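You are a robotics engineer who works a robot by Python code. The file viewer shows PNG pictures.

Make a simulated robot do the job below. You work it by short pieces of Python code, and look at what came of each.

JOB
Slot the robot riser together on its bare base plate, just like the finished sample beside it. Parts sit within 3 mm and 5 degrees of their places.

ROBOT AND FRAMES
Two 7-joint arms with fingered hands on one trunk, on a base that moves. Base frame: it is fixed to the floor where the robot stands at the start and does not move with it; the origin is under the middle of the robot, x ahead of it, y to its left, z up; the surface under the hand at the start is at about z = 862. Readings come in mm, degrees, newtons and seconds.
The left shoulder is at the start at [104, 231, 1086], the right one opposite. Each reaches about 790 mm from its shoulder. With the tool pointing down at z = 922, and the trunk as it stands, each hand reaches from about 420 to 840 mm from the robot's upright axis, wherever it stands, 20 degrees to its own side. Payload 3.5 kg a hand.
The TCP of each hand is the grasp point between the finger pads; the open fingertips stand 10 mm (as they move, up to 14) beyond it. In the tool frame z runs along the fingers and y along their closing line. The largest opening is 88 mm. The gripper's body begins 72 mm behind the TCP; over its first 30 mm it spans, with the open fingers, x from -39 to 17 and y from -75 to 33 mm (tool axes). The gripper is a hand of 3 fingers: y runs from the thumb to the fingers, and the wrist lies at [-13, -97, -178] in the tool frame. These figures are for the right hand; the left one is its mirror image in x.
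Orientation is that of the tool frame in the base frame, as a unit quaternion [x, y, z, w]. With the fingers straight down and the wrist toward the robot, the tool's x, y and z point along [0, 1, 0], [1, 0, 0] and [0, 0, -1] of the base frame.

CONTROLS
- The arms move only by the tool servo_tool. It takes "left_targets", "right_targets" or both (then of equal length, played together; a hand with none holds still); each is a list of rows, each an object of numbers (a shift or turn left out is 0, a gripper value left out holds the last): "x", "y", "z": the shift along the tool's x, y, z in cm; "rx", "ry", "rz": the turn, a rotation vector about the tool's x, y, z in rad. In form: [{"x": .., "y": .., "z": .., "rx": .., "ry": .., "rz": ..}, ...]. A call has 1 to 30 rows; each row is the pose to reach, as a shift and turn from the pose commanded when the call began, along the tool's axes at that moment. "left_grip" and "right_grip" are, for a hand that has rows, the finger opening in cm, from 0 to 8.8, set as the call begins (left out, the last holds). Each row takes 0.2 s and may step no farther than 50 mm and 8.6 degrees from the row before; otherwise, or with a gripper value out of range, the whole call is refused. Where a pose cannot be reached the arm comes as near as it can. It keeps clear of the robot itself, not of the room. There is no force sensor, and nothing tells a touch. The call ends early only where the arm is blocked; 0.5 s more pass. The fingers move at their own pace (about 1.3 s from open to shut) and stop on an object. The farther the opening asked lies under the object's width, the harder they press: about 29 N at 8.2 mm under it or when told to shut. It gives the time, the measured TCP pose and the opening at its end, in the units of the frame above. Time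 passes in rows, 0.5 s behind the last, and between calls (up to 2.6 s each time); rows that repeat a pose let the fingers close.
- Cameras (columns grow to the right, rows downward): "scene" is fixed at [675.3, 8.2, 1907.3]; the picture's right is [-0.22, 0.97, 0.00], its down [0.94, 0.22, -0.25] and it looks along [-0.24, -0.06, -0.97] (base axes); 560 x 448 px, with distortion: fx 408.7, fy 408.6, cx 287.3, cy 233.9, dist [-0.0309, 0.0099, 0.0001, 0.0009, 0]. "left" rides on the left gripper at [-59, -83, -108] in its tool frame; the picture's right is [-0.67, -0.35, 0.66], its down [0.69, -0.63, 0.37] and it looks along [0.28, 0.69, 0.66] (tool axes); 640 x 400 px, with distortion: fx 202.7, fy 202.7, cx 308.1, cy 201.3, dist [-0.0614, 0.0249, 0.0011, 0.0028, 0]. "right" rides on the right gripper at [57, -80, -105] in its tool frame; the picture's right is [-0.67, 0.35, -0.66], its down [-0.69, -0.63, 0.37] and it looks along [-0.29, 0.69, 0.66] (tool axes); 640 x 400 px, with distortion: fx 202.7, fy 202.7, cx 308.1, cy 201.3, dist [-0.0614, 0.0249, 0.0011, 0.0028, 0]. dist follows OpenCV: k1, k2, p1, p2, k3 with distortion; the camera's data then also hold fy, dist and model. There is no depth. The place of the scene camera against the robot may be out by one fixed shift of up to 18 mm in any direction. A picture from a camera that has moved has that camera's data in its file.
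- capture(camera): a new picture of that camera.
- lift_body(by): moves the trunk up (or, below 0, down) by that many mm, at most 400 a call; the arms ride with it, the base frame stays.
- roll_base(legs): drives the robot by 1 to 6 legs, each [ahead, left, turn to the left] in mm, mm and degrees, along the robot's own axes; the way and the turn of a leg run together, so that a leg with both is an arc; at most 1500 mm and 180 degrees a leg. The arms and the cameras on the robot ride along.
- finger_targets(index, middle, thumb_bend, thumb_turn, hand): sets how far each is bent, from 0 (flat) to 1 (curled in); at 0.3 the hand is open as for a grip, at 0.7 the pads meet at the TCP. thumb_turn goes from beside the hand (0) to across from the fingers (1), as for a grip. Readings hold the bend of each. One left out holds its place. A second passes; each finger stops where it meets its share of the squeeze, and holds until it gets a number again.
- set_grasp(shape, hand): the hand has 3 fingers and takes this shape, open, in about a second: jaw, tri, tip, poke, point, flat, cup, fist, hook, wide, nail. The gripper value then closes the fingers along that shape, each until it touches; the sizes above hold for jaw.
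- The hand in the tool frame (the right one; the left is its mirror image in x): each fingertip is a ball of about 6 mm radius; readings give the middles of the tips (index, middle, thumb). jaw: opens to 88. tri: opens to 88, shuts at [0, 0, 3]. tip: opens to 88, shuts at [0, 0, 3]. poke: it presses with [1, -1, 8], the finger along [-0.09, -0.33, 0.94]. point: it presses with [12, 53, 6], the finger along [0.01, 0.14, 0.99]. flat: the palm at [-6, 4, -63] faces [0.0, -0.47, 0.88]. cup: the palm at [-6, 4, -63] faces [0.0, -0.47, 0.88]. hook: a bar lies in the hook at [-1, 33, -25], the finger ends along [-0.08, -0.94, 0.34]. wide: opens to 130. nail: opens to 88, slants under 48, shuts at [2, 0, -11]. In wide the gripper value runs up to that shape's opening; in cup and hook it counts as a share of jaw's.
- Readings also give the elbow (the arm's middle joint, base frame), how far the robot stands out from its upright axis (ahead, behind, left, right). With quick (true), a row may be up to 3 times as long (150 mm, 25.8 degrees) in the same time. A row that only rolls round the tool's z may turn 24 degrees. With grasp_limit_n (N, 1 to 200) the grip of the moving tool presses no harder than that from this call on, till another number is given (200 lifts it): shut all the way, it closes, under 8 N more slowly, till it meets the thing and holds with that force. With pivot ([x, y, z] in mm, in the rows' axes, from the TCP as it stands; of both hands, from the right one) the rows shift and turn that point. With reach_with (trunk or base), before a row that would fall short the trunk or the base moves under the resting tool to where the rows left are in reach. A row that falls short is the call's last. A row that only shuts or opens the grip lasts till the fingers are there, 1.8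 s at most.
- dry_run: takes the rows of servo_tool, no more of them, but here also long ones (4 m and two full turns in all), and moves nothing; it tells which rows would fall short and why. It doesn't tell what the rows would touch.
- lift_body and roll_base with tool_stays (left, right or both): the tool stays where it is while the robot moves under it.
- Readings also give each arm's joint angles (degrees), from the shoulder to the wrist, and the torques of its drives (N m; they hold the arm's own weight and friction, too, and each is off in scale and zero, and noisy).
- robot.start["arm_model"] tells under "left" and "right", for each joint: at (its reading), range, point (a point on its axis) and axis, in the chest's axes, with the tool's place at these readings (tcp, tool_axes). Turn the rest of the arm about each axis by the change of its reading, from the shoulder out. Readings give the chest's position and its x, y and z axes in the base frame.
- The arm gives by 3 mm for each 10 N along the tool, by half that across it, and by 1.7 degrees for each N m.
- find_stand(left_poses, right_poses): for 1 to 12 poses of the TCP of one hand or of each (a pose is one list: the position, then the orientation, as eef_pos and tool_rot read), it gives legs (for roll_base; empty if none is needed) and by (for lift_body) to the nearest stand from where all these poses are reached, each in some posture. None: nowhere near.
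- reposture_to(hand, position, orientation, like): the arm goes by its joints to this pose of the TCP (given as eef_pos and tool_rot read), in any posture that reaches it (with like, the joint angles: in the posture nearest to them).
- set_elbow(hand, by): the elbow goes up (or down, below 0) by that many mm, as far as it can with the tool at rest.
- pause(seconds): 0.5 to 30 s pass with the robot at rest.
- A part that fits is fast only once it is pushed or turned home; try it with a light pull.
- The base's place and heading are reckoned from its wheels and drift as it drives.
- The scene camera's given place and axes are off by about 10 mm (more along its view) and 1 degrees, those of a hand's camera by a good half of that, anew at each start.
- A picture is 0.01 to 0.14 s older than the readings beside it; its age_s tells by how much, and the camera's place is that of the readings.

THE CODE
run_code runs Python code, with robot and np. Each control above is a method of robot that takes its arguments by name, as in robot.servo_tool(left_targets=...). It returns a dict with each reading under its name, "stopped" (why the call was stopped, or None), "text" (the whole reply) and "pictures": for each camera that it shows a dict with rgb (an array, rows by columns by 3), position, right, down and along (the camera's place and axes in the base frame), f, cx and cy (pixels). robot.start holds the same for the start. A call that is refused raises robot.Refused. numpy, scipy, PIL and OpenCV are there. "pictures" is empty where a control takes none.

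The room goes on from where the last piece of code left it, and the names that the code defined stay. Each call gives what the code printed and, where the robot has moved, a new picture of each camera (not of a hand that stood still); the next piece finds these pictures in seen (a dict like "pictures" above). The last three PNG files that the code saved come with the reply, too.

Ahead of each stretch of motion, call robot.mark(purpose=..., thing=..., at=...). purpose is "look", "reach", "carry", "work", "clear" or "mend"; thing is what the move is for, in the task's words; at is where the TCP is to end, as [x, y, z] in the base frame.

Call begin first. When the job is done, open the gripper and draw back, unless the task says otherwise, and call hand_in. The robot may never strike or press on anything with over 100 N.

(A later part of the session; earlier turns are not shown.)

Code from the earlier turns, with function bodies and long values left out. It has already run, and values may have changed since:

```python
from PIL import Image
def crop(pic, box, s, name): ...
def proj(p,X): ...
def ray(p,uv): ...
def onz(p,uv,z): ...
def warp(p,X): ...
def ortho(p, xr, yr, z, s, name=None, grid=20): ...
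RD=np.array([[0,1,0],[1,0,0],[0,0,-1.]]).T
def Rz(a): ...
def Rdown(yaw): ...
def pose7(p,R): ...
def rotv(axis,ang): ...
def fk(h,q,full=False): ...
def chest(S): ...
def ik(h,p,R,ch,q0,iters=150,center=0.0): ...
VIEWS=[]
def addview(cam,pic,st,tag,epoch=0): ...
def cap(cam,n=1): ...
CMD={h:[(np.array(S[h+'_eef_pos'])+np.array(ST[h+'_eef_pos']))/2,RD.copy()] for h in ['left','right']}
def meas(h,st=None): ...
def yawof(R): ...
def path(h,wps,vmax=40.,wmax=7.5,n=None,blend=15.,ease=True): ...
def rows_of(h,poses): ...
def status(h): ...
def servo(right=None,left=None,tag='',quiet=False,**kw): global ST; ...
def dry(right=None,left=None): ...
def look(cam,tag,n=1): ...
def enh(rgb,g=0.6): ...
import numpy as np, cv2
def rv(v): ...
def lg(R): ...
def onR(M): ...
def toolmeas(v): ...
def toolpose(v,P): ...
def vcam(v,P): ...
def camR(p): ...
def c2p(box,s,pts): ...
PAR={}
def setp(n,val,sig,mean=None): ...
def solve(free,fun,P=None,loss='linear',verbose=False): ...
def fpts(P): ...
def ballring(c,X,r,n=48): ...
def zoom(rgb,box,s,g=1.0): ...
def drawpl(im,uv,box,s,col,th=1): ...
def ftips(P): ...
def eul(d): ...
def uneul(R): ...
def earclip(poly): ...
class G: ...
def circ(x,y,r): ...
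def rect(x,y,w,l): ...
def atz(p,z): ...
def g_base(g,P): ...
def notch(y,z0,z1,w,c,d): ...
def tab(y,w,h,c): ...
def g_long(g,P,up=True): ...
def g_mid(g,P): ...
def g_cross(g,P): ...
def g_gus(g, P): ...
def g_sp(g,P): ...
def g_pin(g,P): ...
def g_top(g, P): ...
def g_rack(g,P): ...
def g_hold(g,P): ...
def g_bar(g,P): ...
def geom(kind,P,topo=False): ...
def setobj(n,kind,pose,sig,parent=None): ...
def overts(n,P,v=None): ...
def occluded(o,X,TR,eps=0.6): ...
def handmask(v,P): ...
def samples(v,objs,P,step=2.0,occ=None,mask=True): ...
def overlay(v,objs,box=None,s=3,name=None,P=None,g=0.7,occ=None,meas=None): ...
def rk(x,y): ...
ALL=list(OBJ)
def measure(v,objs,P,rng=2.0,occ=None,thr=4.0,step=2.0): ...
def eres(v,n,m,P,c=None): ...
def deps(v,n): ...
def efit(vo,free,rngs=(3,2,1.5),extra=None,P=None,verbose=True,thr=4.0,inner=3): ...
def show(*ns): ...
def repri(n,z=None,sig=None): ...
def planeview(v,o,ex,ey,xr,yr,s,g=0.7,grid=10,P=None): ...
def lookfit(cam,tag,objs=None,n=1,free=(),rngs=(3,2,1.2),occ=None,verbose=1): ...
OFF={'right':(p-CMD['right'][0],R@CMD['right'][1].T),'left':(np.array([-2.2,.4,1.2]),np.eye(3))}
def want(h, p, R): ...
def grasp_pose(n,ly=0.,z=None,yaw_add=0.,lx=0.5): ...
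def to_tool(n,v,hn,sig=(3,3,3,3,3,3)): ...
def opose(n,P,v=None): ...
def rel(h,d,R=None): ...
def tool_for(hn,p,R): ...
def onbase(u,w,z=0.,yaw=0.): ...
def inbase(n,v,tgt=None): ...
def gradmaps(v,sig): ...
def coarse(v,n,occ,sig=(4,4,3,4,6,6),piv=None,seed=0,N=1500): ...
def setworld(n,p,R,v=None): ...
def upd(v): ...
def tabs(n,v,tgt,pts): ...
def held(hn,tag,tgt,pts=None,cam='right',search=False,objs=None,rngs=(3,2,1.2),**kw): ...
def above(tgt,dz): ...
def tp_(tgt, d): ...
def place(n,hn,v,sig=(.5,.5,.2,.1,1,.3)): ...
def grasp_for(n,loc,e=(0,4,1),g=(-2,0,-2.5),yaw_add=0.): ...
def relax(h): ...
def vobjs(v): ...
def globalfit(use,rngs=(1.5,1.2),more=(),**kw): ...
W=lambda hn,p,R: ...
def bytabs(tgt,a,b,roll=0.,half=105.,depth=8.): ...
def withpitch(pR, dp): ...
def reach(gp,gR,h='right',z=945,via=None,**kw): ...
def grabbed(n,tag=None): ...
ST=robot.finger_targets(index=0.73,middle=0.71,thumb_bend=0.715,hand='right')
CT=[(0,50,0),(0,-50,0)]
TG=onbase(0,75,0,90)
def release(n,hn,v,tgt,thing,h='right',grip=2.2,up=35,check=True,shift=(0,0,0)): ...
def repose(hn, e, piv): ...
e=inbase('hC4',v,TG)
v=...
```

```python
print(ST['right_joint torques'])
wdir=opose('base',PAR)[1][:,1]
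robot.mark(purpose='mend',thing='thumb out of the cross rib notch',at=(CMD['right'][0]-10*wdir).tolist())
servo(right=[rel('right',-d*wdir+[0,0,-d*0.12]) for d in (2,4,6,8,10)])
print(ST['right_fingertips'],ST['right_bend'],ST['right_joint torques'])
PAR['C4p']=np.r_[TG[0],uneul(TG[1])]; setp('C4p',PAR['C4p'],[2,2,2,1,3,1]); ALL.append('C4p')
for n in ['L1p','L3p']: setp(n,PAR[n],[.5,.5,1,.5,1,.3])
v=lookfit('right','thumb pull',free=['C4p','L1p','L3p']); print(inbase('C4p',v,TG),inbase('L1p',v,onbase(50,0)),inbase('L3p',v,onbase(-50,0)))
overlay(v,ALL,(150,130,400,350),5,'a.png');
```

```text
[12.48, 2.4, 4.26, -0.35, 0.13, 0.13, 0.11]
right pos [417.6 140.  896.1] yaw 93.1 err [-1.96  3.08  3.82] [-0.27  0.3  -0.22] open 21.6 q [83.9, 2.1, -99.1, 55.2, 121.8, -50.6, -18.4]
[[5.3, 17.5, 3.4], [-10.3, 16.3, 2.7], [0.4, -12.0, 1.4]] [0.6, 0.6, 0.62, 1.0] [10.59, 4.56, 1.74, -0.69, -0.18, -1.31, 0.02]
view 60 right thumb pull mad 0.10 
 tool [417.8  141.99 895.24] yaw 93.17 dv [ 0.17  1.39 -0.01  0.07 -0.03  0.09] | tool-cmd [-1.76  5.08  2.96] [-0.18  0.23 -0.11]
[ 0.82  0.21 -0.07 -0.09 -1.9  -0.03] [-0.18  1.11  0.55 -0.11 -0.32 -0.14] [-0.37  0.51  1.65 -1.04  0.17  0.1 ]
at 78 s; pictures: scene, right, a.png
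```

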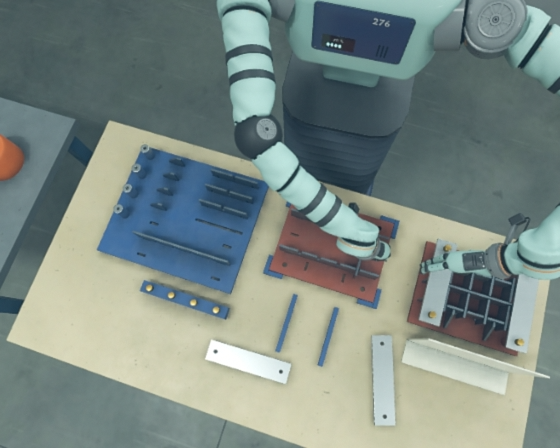

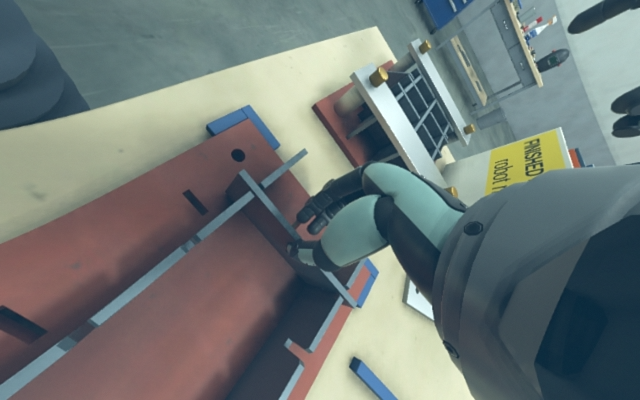

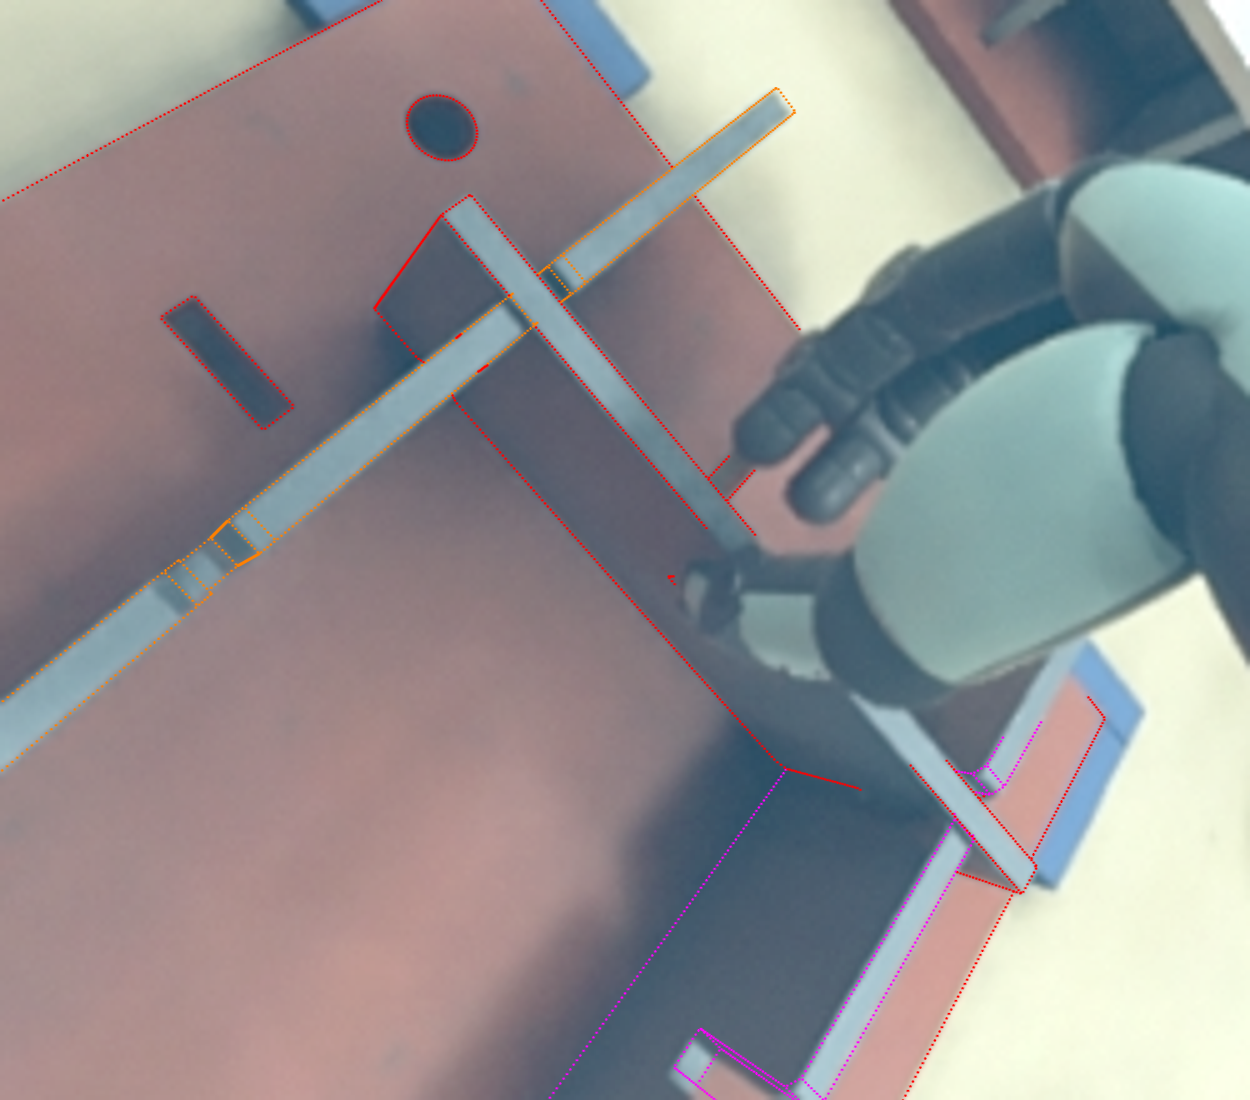

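```python
def force(st0,st1,h='right'):
    P,T,pts,axs=fk(h,st1[h+'_joint angles'],True); cR=chest(st1)[1]; J=np.cross(axs,P-pts)/1000@cR.T
    dt=np.array(st1[h+'_joint torques'])-np.array(st0[h+'_joint torques']); w=np.array([1,1,1,1,3,3,3.])
    F,res,_,_=np.linalg.lstsq(J*w[:,None],dt*w,rcond=None); return F,dt-J@F
print('force by the hand',force(VIEWS[59]['st'],ST))
for n,t in (('L1p',onbase(50,0.2)),('L3p',onbase(-50,-0.3))): setp(n,np.r_[t[0],uneul(t[1])],[.3,.3,.1,.05,.5,.15])
PAR['v60']=np.array([0.5,1,0,0,0,0.]); setp('C4p',np.r_[TG[0],uneul(TG[1])],[2,2,2,1,3,1])
efit([(v,ALL)],['v60'],rngs=(3,2)); efit([(v,ALL)],['v60','C4p','L1p','L3p'],rngs=(2,1.5,1.2)); show('v60'); upd(v); print(OFF['right'][0])
print(inbase('C4p',v,TG),inbase('L1p',v,onbase(50,0)),inbase('L3p',v,onbase(-50,0)))
im=overlay(v,ALL,(150,130,400,350),5); c=vcam(v,PAR); p,R=toolpose(v,PAR)
for t in ST['right_fingertips']: drawpl(im,proj(c,ballring(c,p+R@np.array(t),6)),(150,130),5,(255,255,0))
Image.fromarray(im).save('a.png')
print('thumb in rib frame',opose('C4p',PAR)[1].T@(p+R@np.array(ST['right_fingertips'][2])-opose('C4p',PAR)[0]))
for i in (45,46,47,48,50,51,52,54,56,57,58,59):
    u=VIEWS[i]; d=u['held'][1]; print(i,eul(d[3:]).T@(RD@np.array(u['st']['right_fingertips'][2])-d[:3]))
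vl=look('left','thumb pull',4); crop(enh(vl['pic']['rgb'],.7),(320,110,430,220),10,'b.png')
```

```text
force by the hand (array([-1.75, -7.69, -1.18]), array([-0.03, -0.09,  0.09, -0.16,  0.02, -0.03, -0.06]))
view 60 right thumb pull mad 0.22 
view 60 right thumb pull mad 0.10 
      v60 [ 0.17  1.43 -0.02  0.04 -0.04  0.09] +- [0.04 0.04 0.04 0.04 0.02 0.01]
[-1.76  5.11  2.94]
[ 0.83  0.2  -0.08 -0.1  -1.87 -0.03] [ 0.1  -0.3   0.01  0.02 -0.11  0.01] [-0.27 -0.46  0.05 -0.    0.06  0.1 ]
thumb in rib frame [-0.4   0.02 36.79]
45 [-2.45 -0.77 34.99]
46 [-0.74 -0.64 35.83]
47 [ 0.92 -1.92 37.3 ]
48 [ 0.93 -0.9  36.62]
50 [ 0.43 -0.95 37.18]
51 [ 0.52 -1.01 37.12]
52 [ 0.9  -1.53 37.02]
54 [ 3.54 -2.09 36.55]
56 [ 0.54 -1.47 37.09]
57 [ 1.05 -0.65 37.74]
58 [ 0.46 -0.53 37.41]
59 [-0.06 -1.33 37.85]
at 78 s; pictures: a.png, b.png
```

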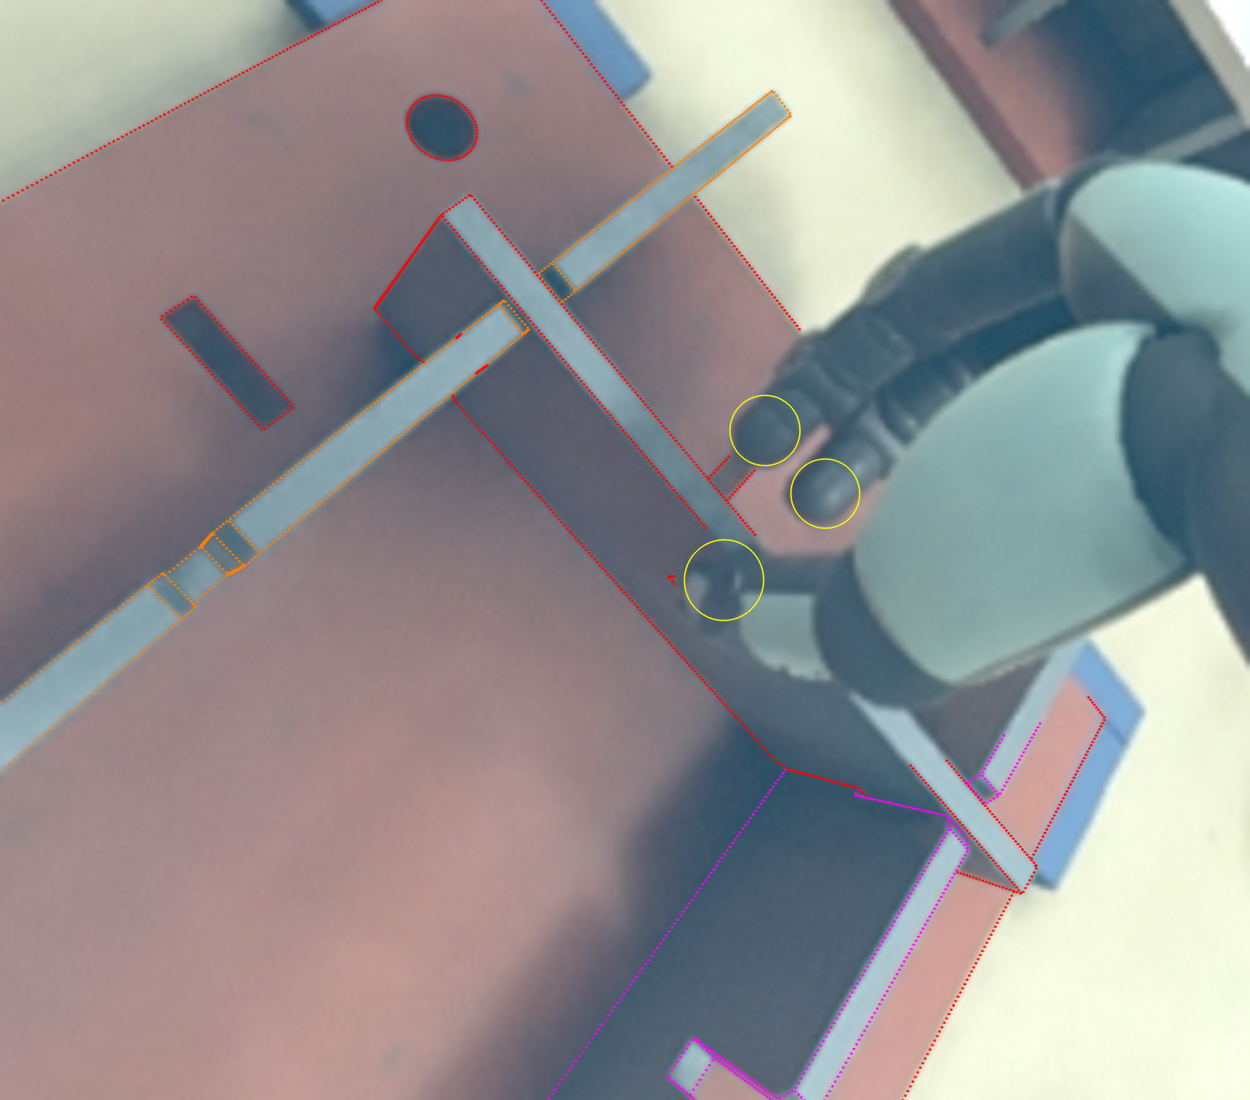

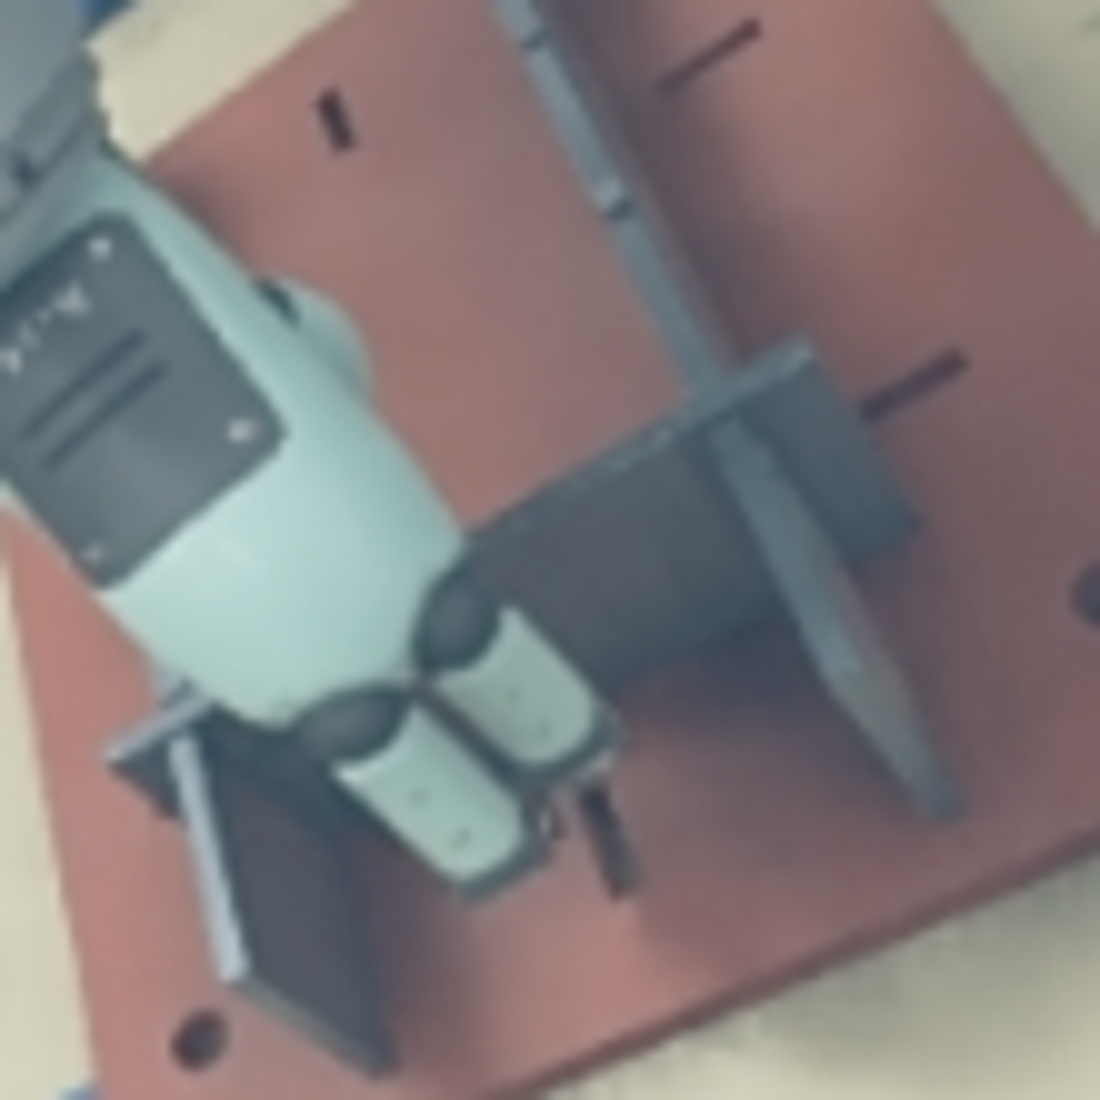

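```python
robot.mark(purpose='mend',thing='thumb out of the cross rib notch',at=(CMD['right'][0]-8*wdir).tolist())
servo(right=[rel('right',-d*wdir+[0,0,-d*0.1]) for d in (2,4,6,8)])
print(ST['right_fingertips'],ST['right_bend'],force(VIEWS[59]['st'],ST)[0])
v=lookfit('right','thumb pull2',free=['C4p']); print(inbase('C4p',v,TG)); p,R=toolpose(v,PAR)
print('thumb in rib frame',opose('C4p',PAR)[1].T@(p+R@np.array(ST['right_fingertips'][2])-opose('C4p',PAR)[0]))
overlay(v,ALL,(150,130,400,350),5,'a.png');
```

```text
right pos [418.2 130.5 894. ] yaw 92.9 err [-0.71  1.56  2.52] [-0.15  0.18 -0.33] open 23.1 q [83.7, 3.9, -99.6, 57.6, 120.7, -49.7, -17.9]
[[5.3, 17.5, 3.4], [-9.9, 17.1, 2.8], [0.3, -19.2, 3.1]] [0.6, 0.6, 0.6, 1.0] [ 0.53 -0.24  0.81]
view 62 right thumb pull2 mad 0.09 
 tool [417.48 131.55 892.83] yaw 93.10 dv [ 0.67  1.38 -0.61 -0.01 -0.07  0.11] | tool-cmd [-1.43  2.61  1.35] [-0.22  0.14 -0.16]
[-0.56  0.39  0.02  0.03 -0.2   0.01]
thumb in rib frame [-17.88  -1.65  34.41]
at 80 s; pictures: scene, right, a.png
```

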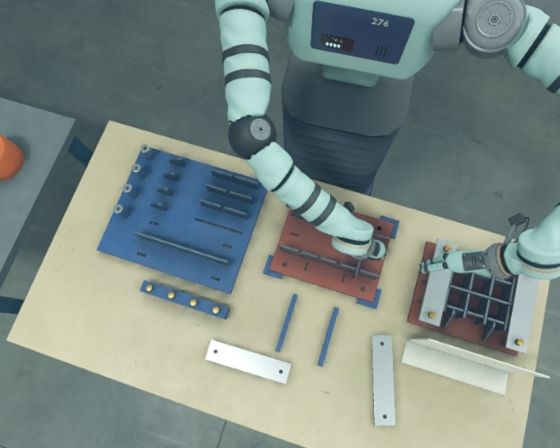

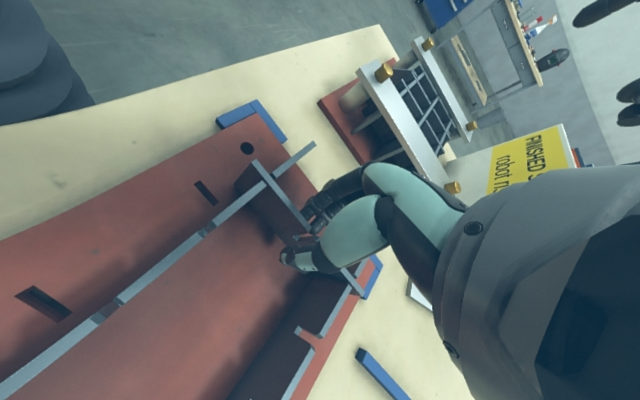

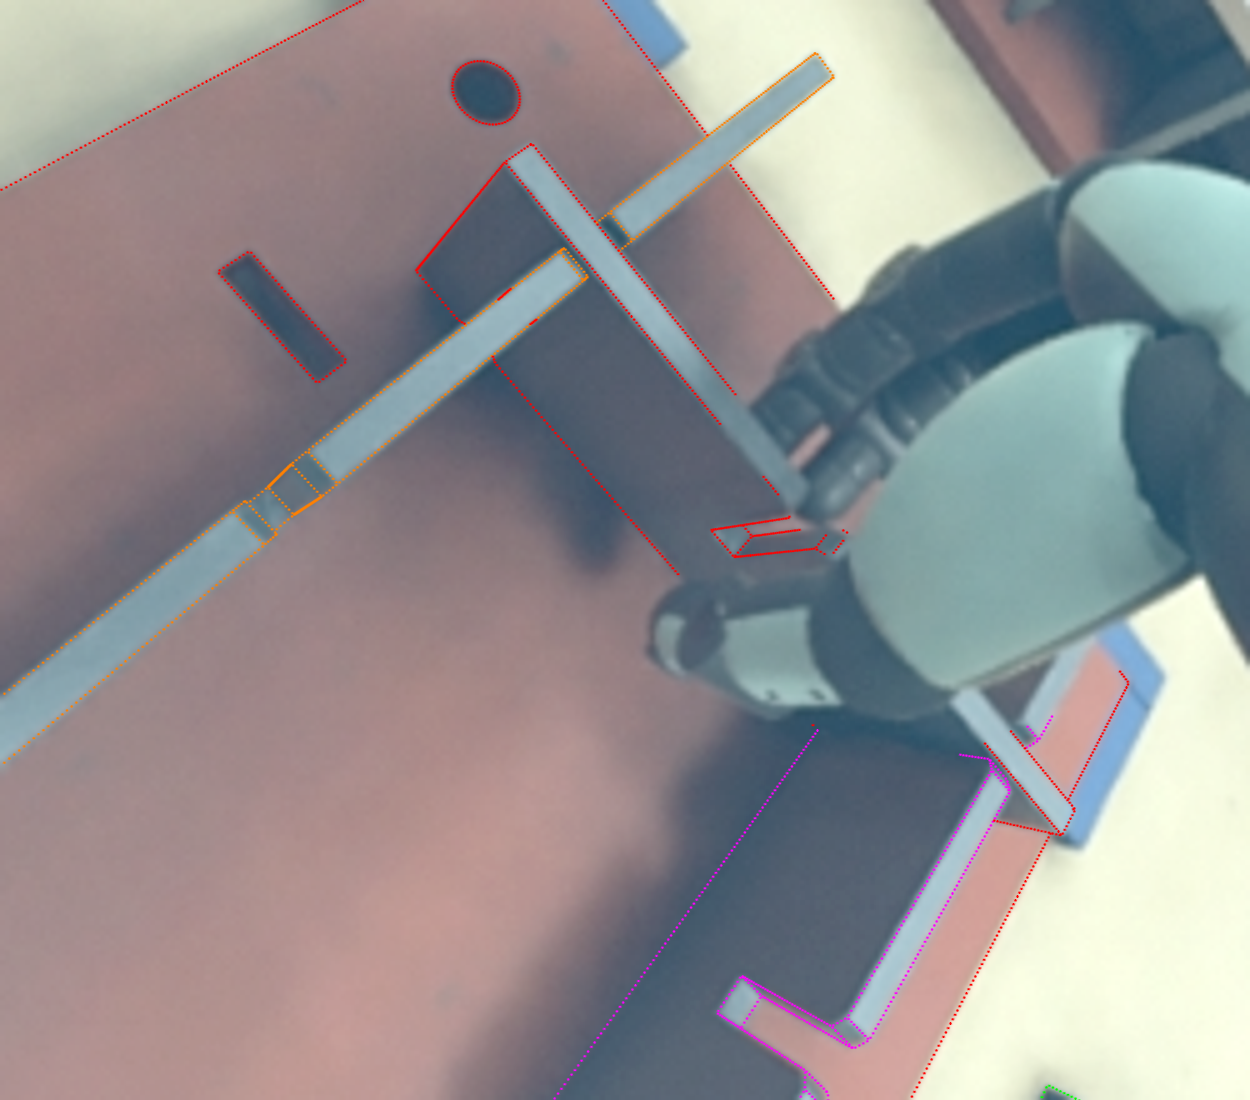

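```python
EC=(0,3,-6); GC=(-2.2,-0.6,-2.2)
OFF_RACK=(np.array([-0.8,-0.4,2.8]),np.eye(3))
gp,gR=grasp_for('C3',(0,0,20.6),EC,GC); print(gp,uneul(gR@RD.T))
OFF['right']=OFF_RACK
robot.mark(purpose='reach',thing='second cross rib',at=gp.tolist())
c=CMD['right']
ps=path('right',[rel('right',[0,0,35]),rel('right',[-3,-25,52]),want('right',np.r_[gp[:2]+[0,15],942],gR),want('right',gp+[0,0,35],gR),want('right',gp+[0,0,3],gR)],vmax=42,blend=12); print(len(ps)); dry(right=ps)
servo(right=ps,right_grip=2.0)
v=lookfit('right','pregrasp C3'); print(gp)
overlay(v,ALL,(150,100,400,350),4,'a.png');
```

```text
[ 384.62 -247.07  872.99] [-0.31 -2.98  1.32]
17
every row is in reach
right fingertips at the last pose, as now bent (base frame): [[401.0, -241.0, 873.0], [401.0, -256.0, 873.0], [365.0, -246.0, 871.0]]
right pos [ 384.7 -245.1  875.4] yaw 1.1 err [-0.72  1.57  2.21] [ 0.04  0.15 -0.19] open 18.8 q [60.8, 66.8, -105.2, 121.7, 22.3, -66.9, 127.6]
view 63 right pregrasp C3 mad 0.16 
 tool [ 384.76 -245.01  875.2 ] yaw 1.21 dv [-0.21  0.25  0.26  0.01 -0.05  0.05] | tool-cmd [-0.65  1.66  2.01] [ 0.06  0.08 -0.12]
[ 384.62 -247.07  872.99]
at 84 s; pictures: scene, right, a.png
```

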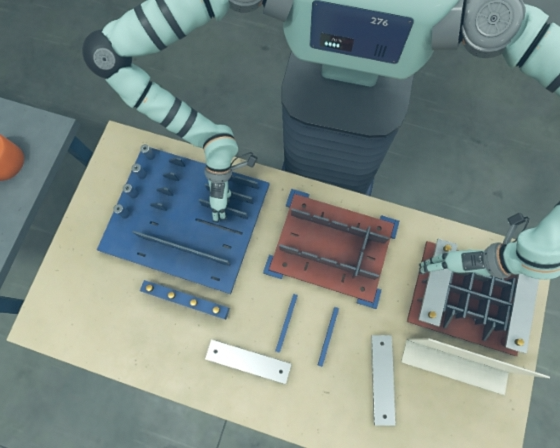

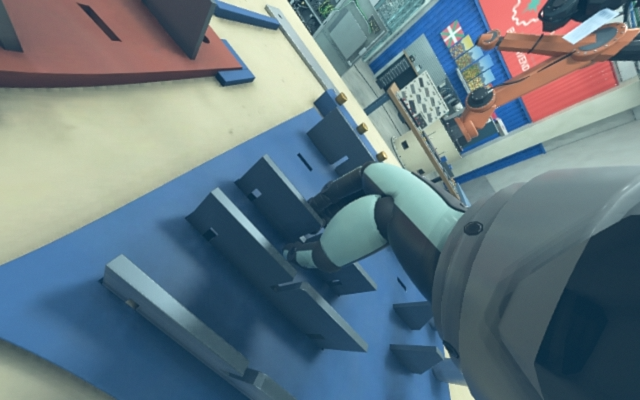

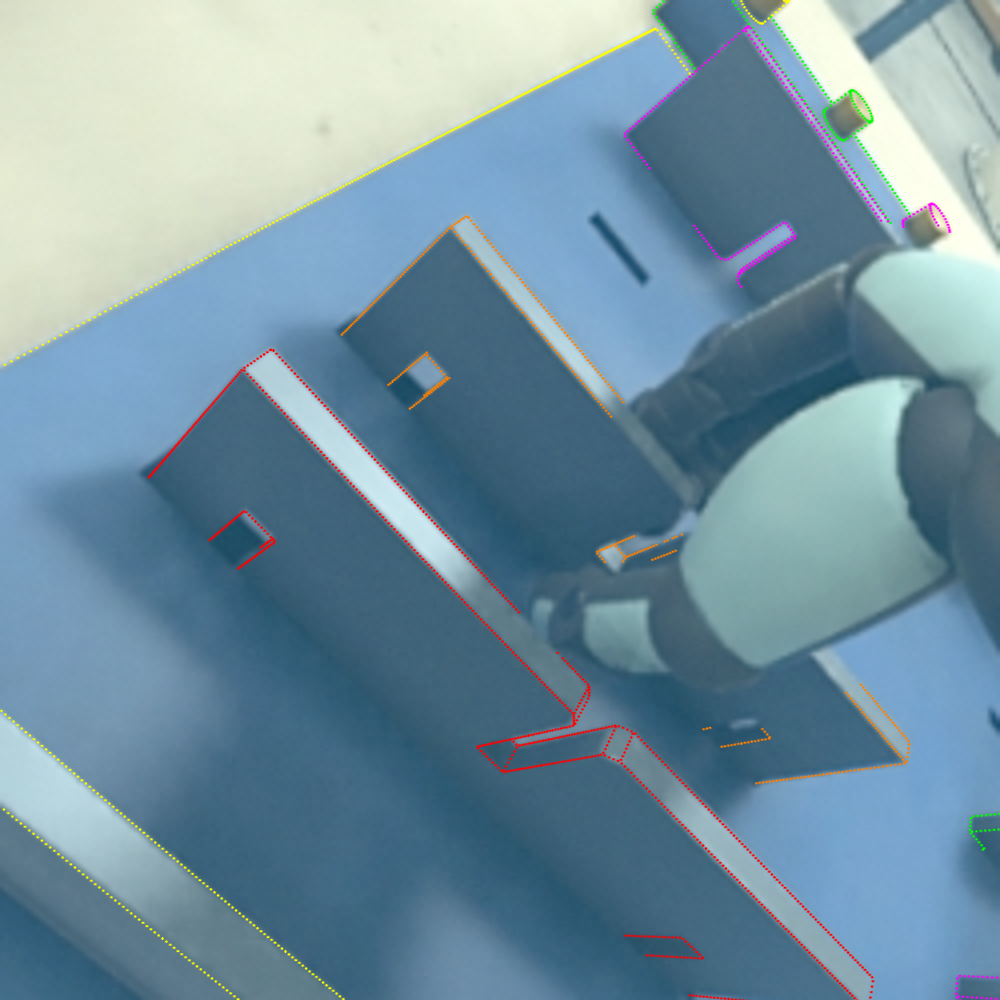

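```python
def tipsin(hn,h='right'):
    d=PAR[hn]; print(' tips in part',[(eul(d[3:]).T@(RD@np.array(t)-d[:3])).round(1).tolist() for t in ST[h+'_fingertips']])
servo(right=[want('right',gp,gR)]*3,right_grip=0.0,grasp_limit_n=9)
print(ST['clock'],ST['right_fingertips'],ST['right_bend'])
v=grabbed('C3'); tipsin('hC3')
TR=(PAR['C3'][:3].copy(),Rz(PAR['C3'][5]))
overlay(v,ALL+['hC3'],(200,130,400,320),6,'a.png');
```

```text
right pos [ 384.3 -247.1  873.5] yaw 1.2 err [-0.97  1.63  2.52] [ 0.1   0.07 -0.23] open 1.1 q [60.5, 66.9, -105.3, 121.4, 21.7, -66.4, 127.5]
85.3 [[5.2, 7.0, 2.6], [-8.6, 4.7, 4.6], [-0.2, -8.9, 2.7]] [0.69, 0.7, 0.68, 1.0]
view 64 right grasped C3 mad 0.15 
 tool [ 384.26 -247.    873.22] yaw 1.23 dv [ 0.17 -0.53 -0.38  0.01  0.02 -0.05] | tool-cmd [-1.01  1.73  2.25] [ 0.12  0.15 -0.22]
 moved [ 0.25  0.09  0.07  0.1  -0.98  0.11]
 in hand [ -2.65  -0.5  -22.97   0.05   1.94  -5.79]
 tips in part [[8.3, 6.7, 20.7], [7.5, -7.3, 18.6], [-6.9, -0.3, 20.1]]
at 85 s; pictures: scene, right, a.png
```

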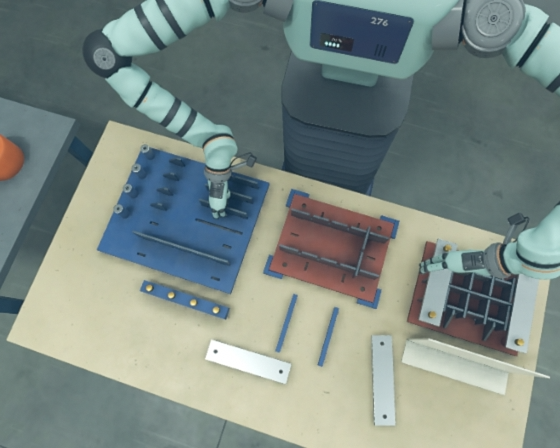

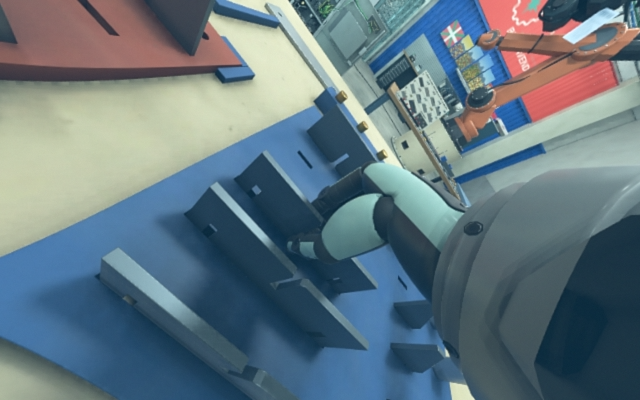

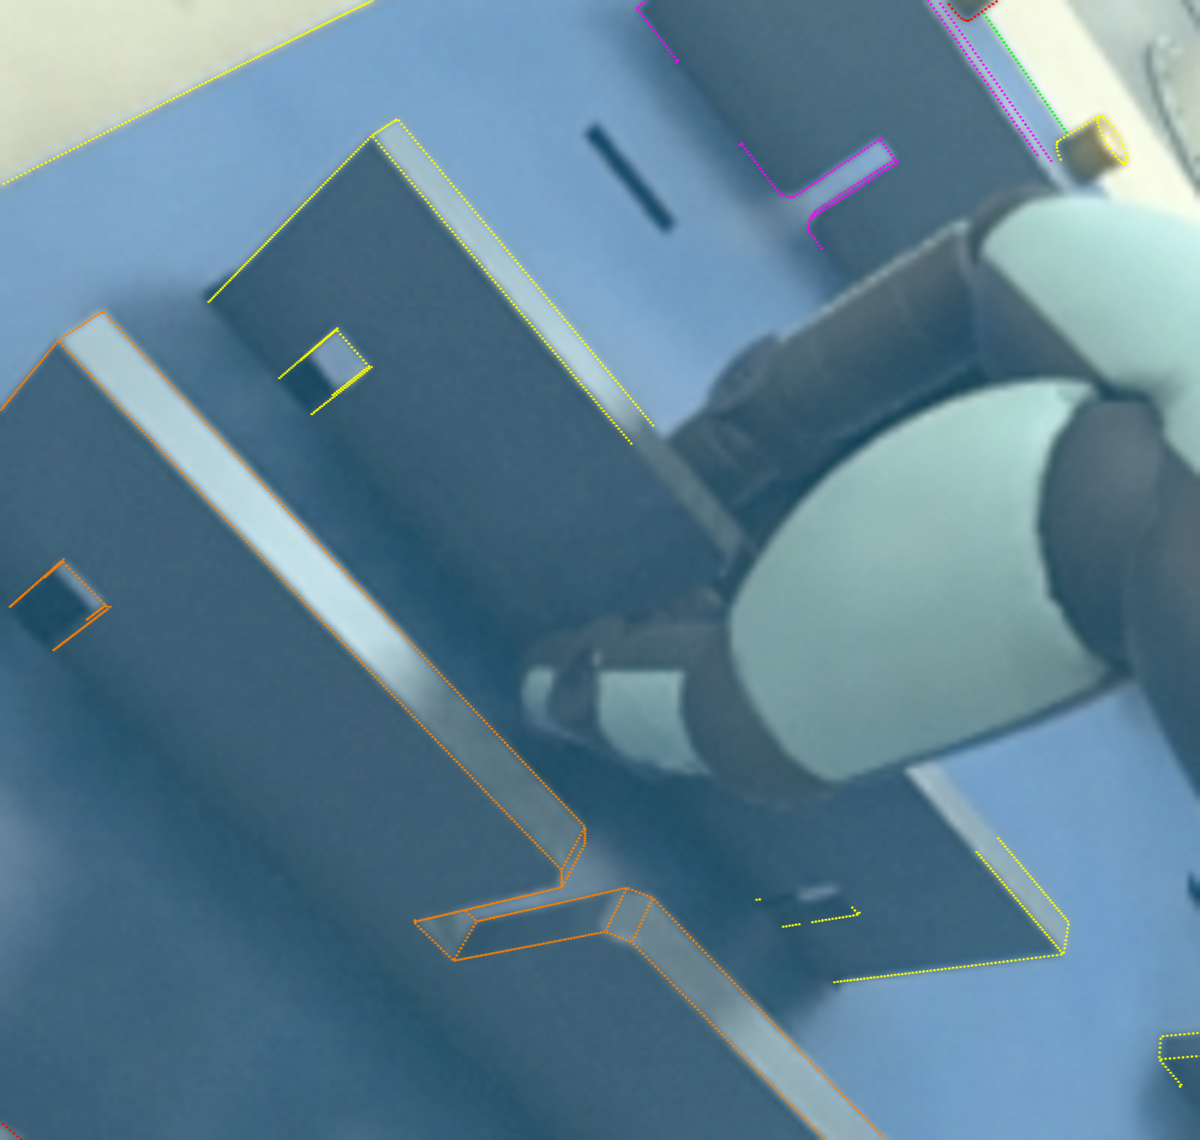

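```python
def carry_cross(hn,w,thing):
    global TG
    TG=onbase(0,w,0,90); robot.mark(purpose='carry',thing=thing,at=tool_for(hn,*TG)[0].tolist())
    OFF['right']=(np.array([-1.5,2.0,2.2]),np.eye(3)); c=CMD['right']; end=W(hn,*above(TG,58))
    ps=path('right',[rel('right',[0,0,20]),rel('right',[0,0,55]),(c[0]+[0,25,85],c[1]),(end[0]+[0,-15,16],end[1]),end],vmax=36,blend=12)
    ps=[rel('right',[0,0,4])]+ps
    servo(right=ps); print(len(ps),ST['clock'],ST['right_bend'])
    v=held(hn,hn+' hover',TG,CT,search=True,sig=(2,1.5,1.5,2,4,5)); tipsin(hn); return v
v=carry_cross('hC3',25,'second cross rib to its notches')
overlay(v,ALL+['hC3'],(150,80,420,350),4,'a.png');
```

```text
right pos [411.9  82.3 940.6] yaw 90.8 err [-3.3   1.5   1.67] [-0.21  0.11 -0.36] open 0.2 q [106.3, 13.5, -132.1, 83.9, 35.8, 16.4, 59.7]
18 89.9 [0.7, 0.7, 0.7, 1.0]
 coarse hC3 [ 0.94 -0.07 -4.47  3.04  1.95 11.16] score 0.447 (was 0.178)
 view 65 held fit 356/444 mad 0.14, static mad 0.11 dv [ 0.62  1.62  0.39 -0.03 -0.07  0.07] off [-3.05  3.3   1.46]
 in hand [ -3.13   0.69 -26.49   4.27   3.28   5.81] sd [0.17 0.13 0.25 0.17 0.16 0.14] [[5.9, 4.1, 3.9], [-10.1, 6.7, 3.1], [-0.2, -8.3, 2.9]]
 vs target [ 0.57  2.79 53.74  3.84  1.64 11.41]
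 points [[-9.3, 1.69, 57.09], [10.44, 3.89, 50.39]]
 tips in part [[6.4, 6.1, 22.6], [7.3, -10.0, 24.7], [-6.6, 1.4, 23.2]]
at 90 s; pictures: scene, right, a.png
```

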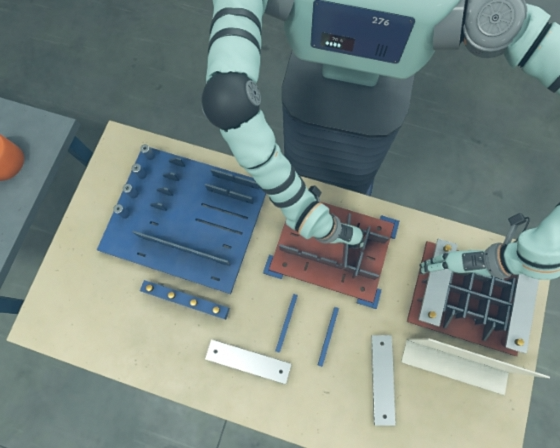

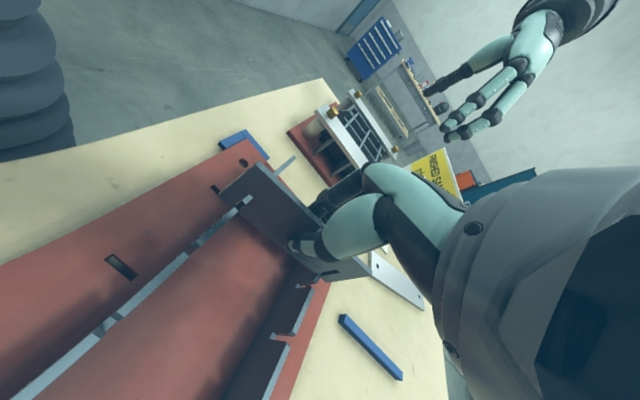

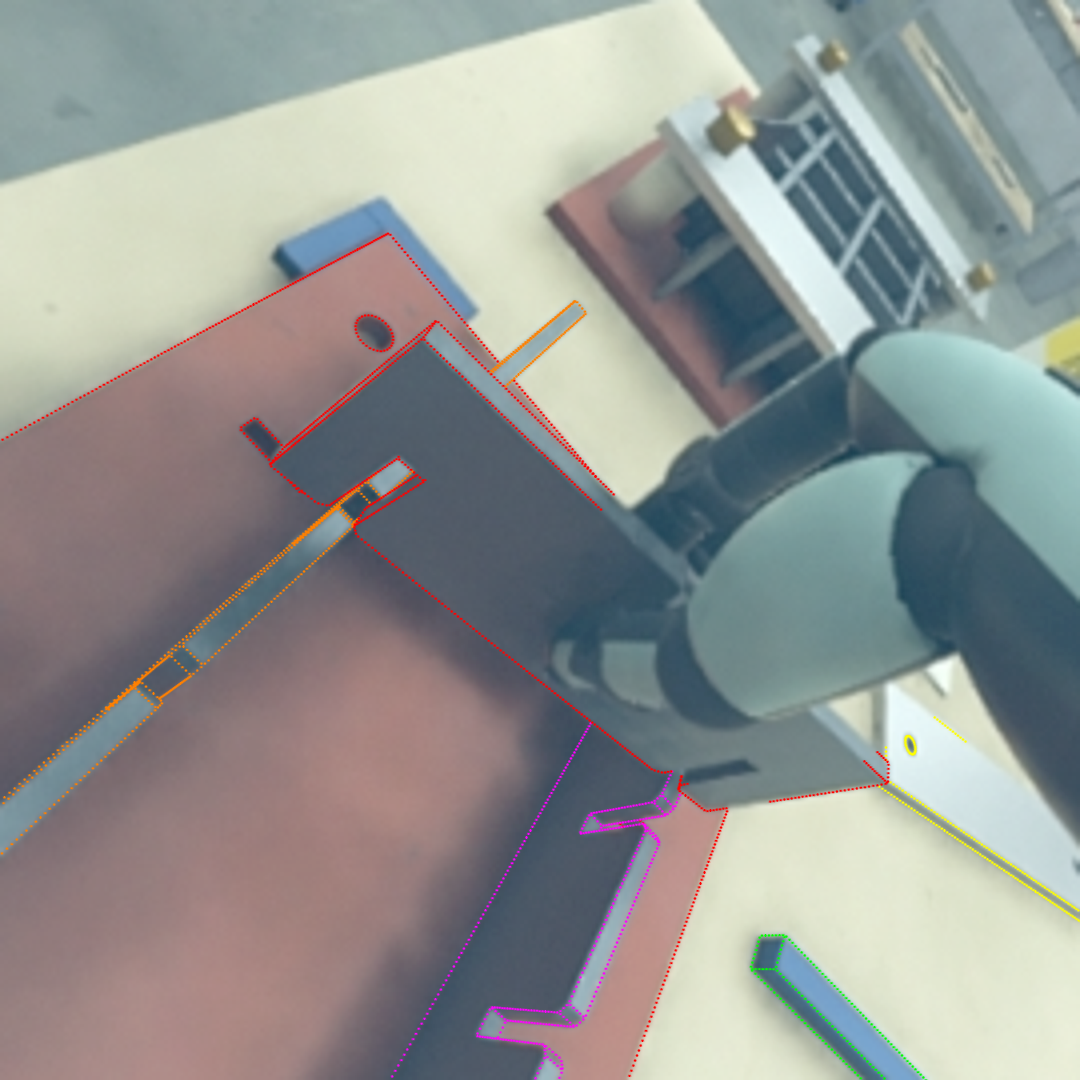

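```python
servo(right=path('right',[rel('right',[0,0,3]),W('hC3',*above(TG,54.5))],n=6,blend=1))
v=held('hC3','C3 hover2',TG,CT,search=True,sig=(1.5,1.5,1.5,2,3,5)); tipsin('hC3')
overlay(v,ALL+['hC3'],(150,80,420,350),4,'a.png');
```

```text
right pos [414.7  80.2 941.5] yaw 79.9 err [-1.85  0.96  1.76] [-0.05 -0.17  0.04] open 0.2 q [98.1, 22.2, -119.3, 92.3, 40.9, -7.3, 60.9]
 coarse hC3 [-0.41  0.1  -0.31  2.91 -1.7  -0.52] score 0.420 (was 0.289)
 view 66 held fit 410/459 mad 0.15, static mad 0.12 dv [ 0.59 -0.35  0.69 -0.14  0.08  0.07] off [-1.14  1.34  1.9 ]
 in hand [ -3.23   2.24 -26.72   6.98   2.06   4.97] sd [0.16 0.11 0.23 0.13 0.14 0.12] [[5.9, 4.1, 3.9], [-10.1, 6.7, 3.1], [1.0, -8.3, 2.9]]
 vs target [-1.7  -0.59 54.59  2.64 -1.35 -0.25]
 points [[-1.48, -0.64, 56.9], [-1.92, -0.54, 52.28]]
 tips in part [[6.8, 5.8, 22.5], [7.9, -10.2, 25.3], [-6.0, 2.1, 23.5]]
at 91 s; pictures: scene, right, a.png
```

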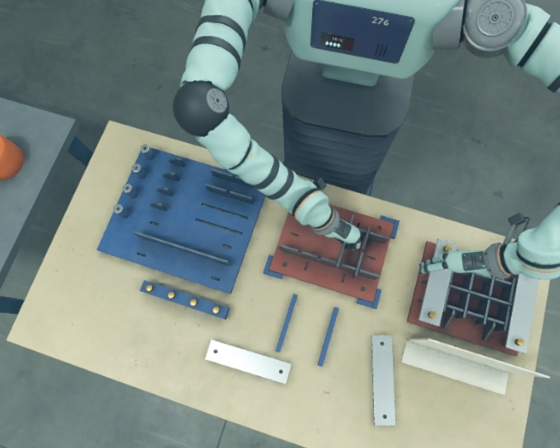

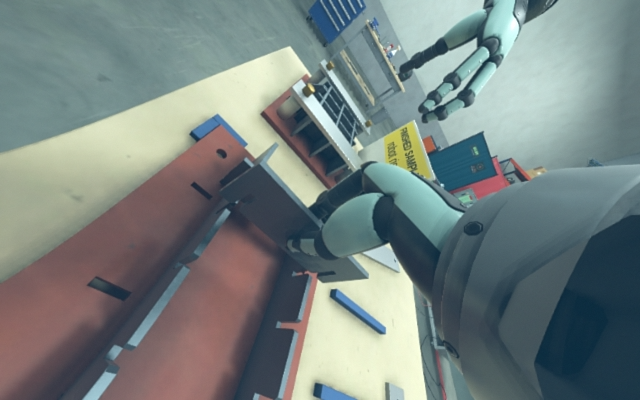

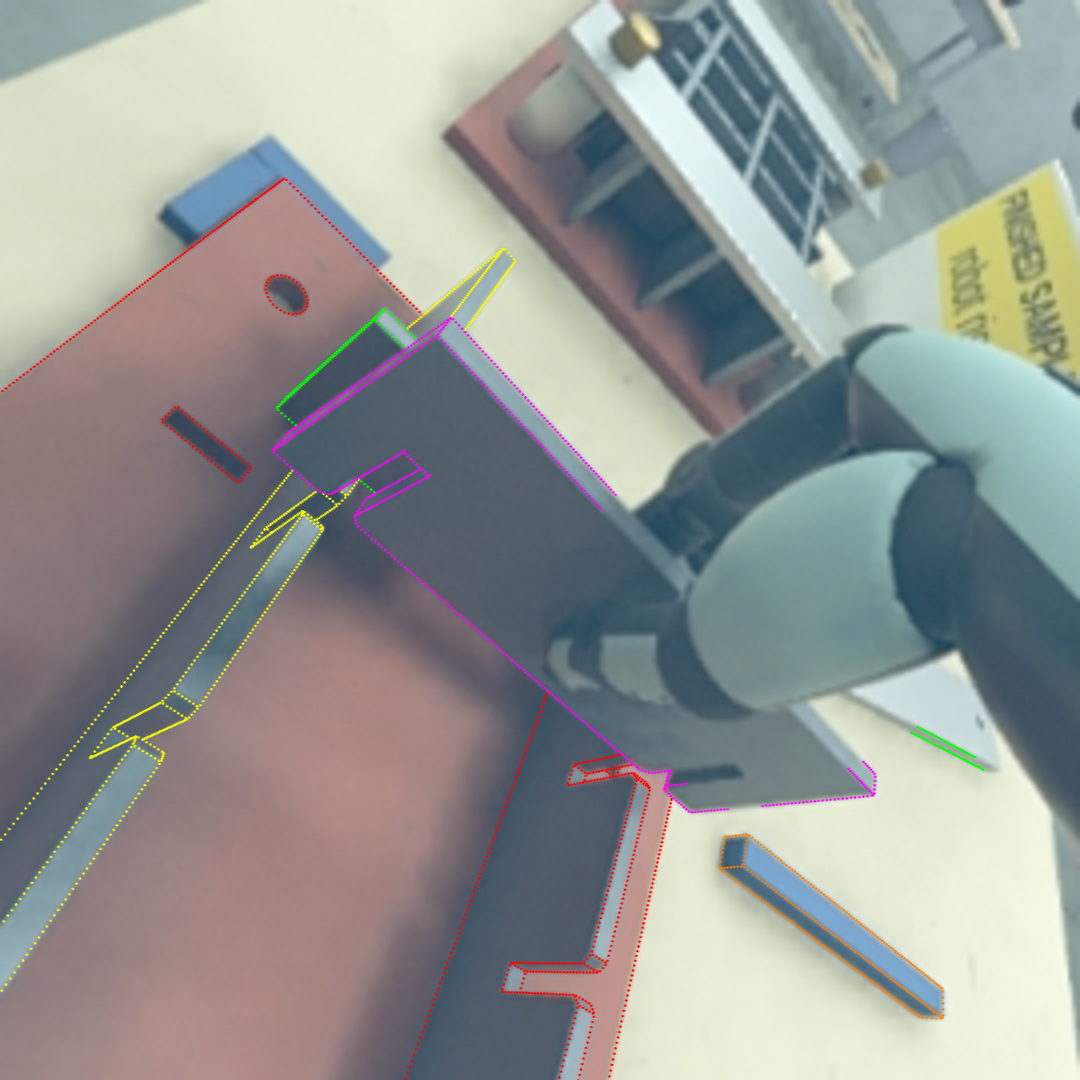

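```python
def cross_down(hn,thing):
    servo(right=[W(hn,*above(TG,z)) for z in (53.5,50,44,36,29.5)],quiet=True)
    v=held(hn,hn+' half',TG,CT,search=True,sig=(1,1,1.5,2,2,3)); tipsin(hn)
    e=inbase(hn,v,TG)
    if abs(e[2]-29.5)>4 or abs(e[5])>4: print('CHECK'); return v
    return cross_in(hn,thing)
def cross_in(hn,thing):
    servo(right=[W(hn,*above(TG,z)) for z in (27.5,25,21,15)],quiet=True)
    v=held(hn,hn+' in',TG,CT,search=True,sig=(1,1,2,2,2,2)); e=inbase(hn,v,TG)
    if e[2]<18 and abs(e[3])<3:
        robot.mark(purpose='work',thing=thing+', pressed home',at=tool_for(hn,*TG)[0].tolist())
        st=ST; servo(right=[W(hn,*above(TG,z)) for z in (11,5,0,-2.5)])
        v=held(hn,hn+' home',TG,CT,search=True,sig=(1,1,2,2,2,2)); tipsin(hn); print(' force',force(st,ST)[0])
    else: print('CHECK')
    return v
v=cross_down('hC3','second cross rib')
overlay(v,ALL+['hC3'],(150,80,420,350),4,'a.png');
```

```text
coarse hC3 [ 2.24 -1.07 -2.75 -1.16  1.1  -0.21] score 0.445 (was 0.383)
 view 67 held fit 362/392 mad 0.13, static mad 0.12 dv [ 0.29  1.78  0.36 -0.01 -0.    0.08] off [-0.97  2.7   1.65]
 in hand [ -3.18   2.61 -26.85   7.58   1.73   6.39] sd [0.15 0.13 0.26 0.17 0.18 0.15] [[5.9, 4.1, 3.9], [-10.1, 6.7, 3.1], [1.0, -8.3, 2.9]]
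 vs target [ 1.52  0.34 29.07  0.63 -0.28  1.12]
 points [[0.55, 0.32, 29.62], [2.49, 0.35, 28.52]]
 tips in part [[6.9, 5.5, 22.6], [7.6, -10.5, 25.6], [-6.0, 2.1, 23.7]]
 coarse hC3 [ 2.13 -1.16 -2.72 -2.37  0.92 -1.53] score 0.475 (was 0.425)
 view 68 held fit 312/356 mad 0.10, static mad 0.12 dv [ 0.87  0.68  0.07 -0.04 -0.01 -0.08] off [-1.78  2.24  2.33]
 in hand [ -3.02   2.27 -26.91   6.61   1.43   6.38] sd [0.16 0.15 0.29 0.19 0.19 0.17] [[5.9, 4.1, 3.9], [-10.1, 6.7, 3.1], [1.0, -8.3, 2.9]]
 vs target [-0.46  0.45 15.68 -0.88 -0.19  0.12]
 points [[-0.56, 0.44, 14.9], [-0.36, 0.45, 16.45]]
right pos [413.2  82.1 886.7] yaw 79.0 err [-2.56  1.29  4.36] [-0.34 -0.02 -0.11] open 0.2 q [89.3, 18.0, -117.8, 85.8, 38.2, -12.6, 59.7]
 coarse hC3 [ 1.48 -0.7  -0.61 -1.12 -0.08 -1.03] score 0.567 (was 0.538)
 view 69 held fit 284/341 mad 0.08, static mad 0.15 dv [ 0.8   0.78 -0.42 -0.01  0.04  0.08] off [-1.36  2.14  3.84]
 in hand [ -3.08   2.43 -25.9    6.64   1.11   6.39] sd [0.22 0.18 0.32 0.21 0.19 0.21] [[5.1, 3.3, 3.4], [-10.1, 6.7, 3.1], [1.0, -8.3, 2.9]]
 vs target [-0.17 -0.16 -0.    0.03 -0.23  0.1 ]
 points [[-0.26, -0.16, 0.03], [-0.08, -0.16, -0.03]]
 tips in part [[6.2, 4.5, 22.2], [7.9, -10.8, 24.4], [-5.8, 1.8, 22.8]]
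 force [ 1.46  0.21 -6.07]
at 95 s; pictures: scene, right, a.png
```

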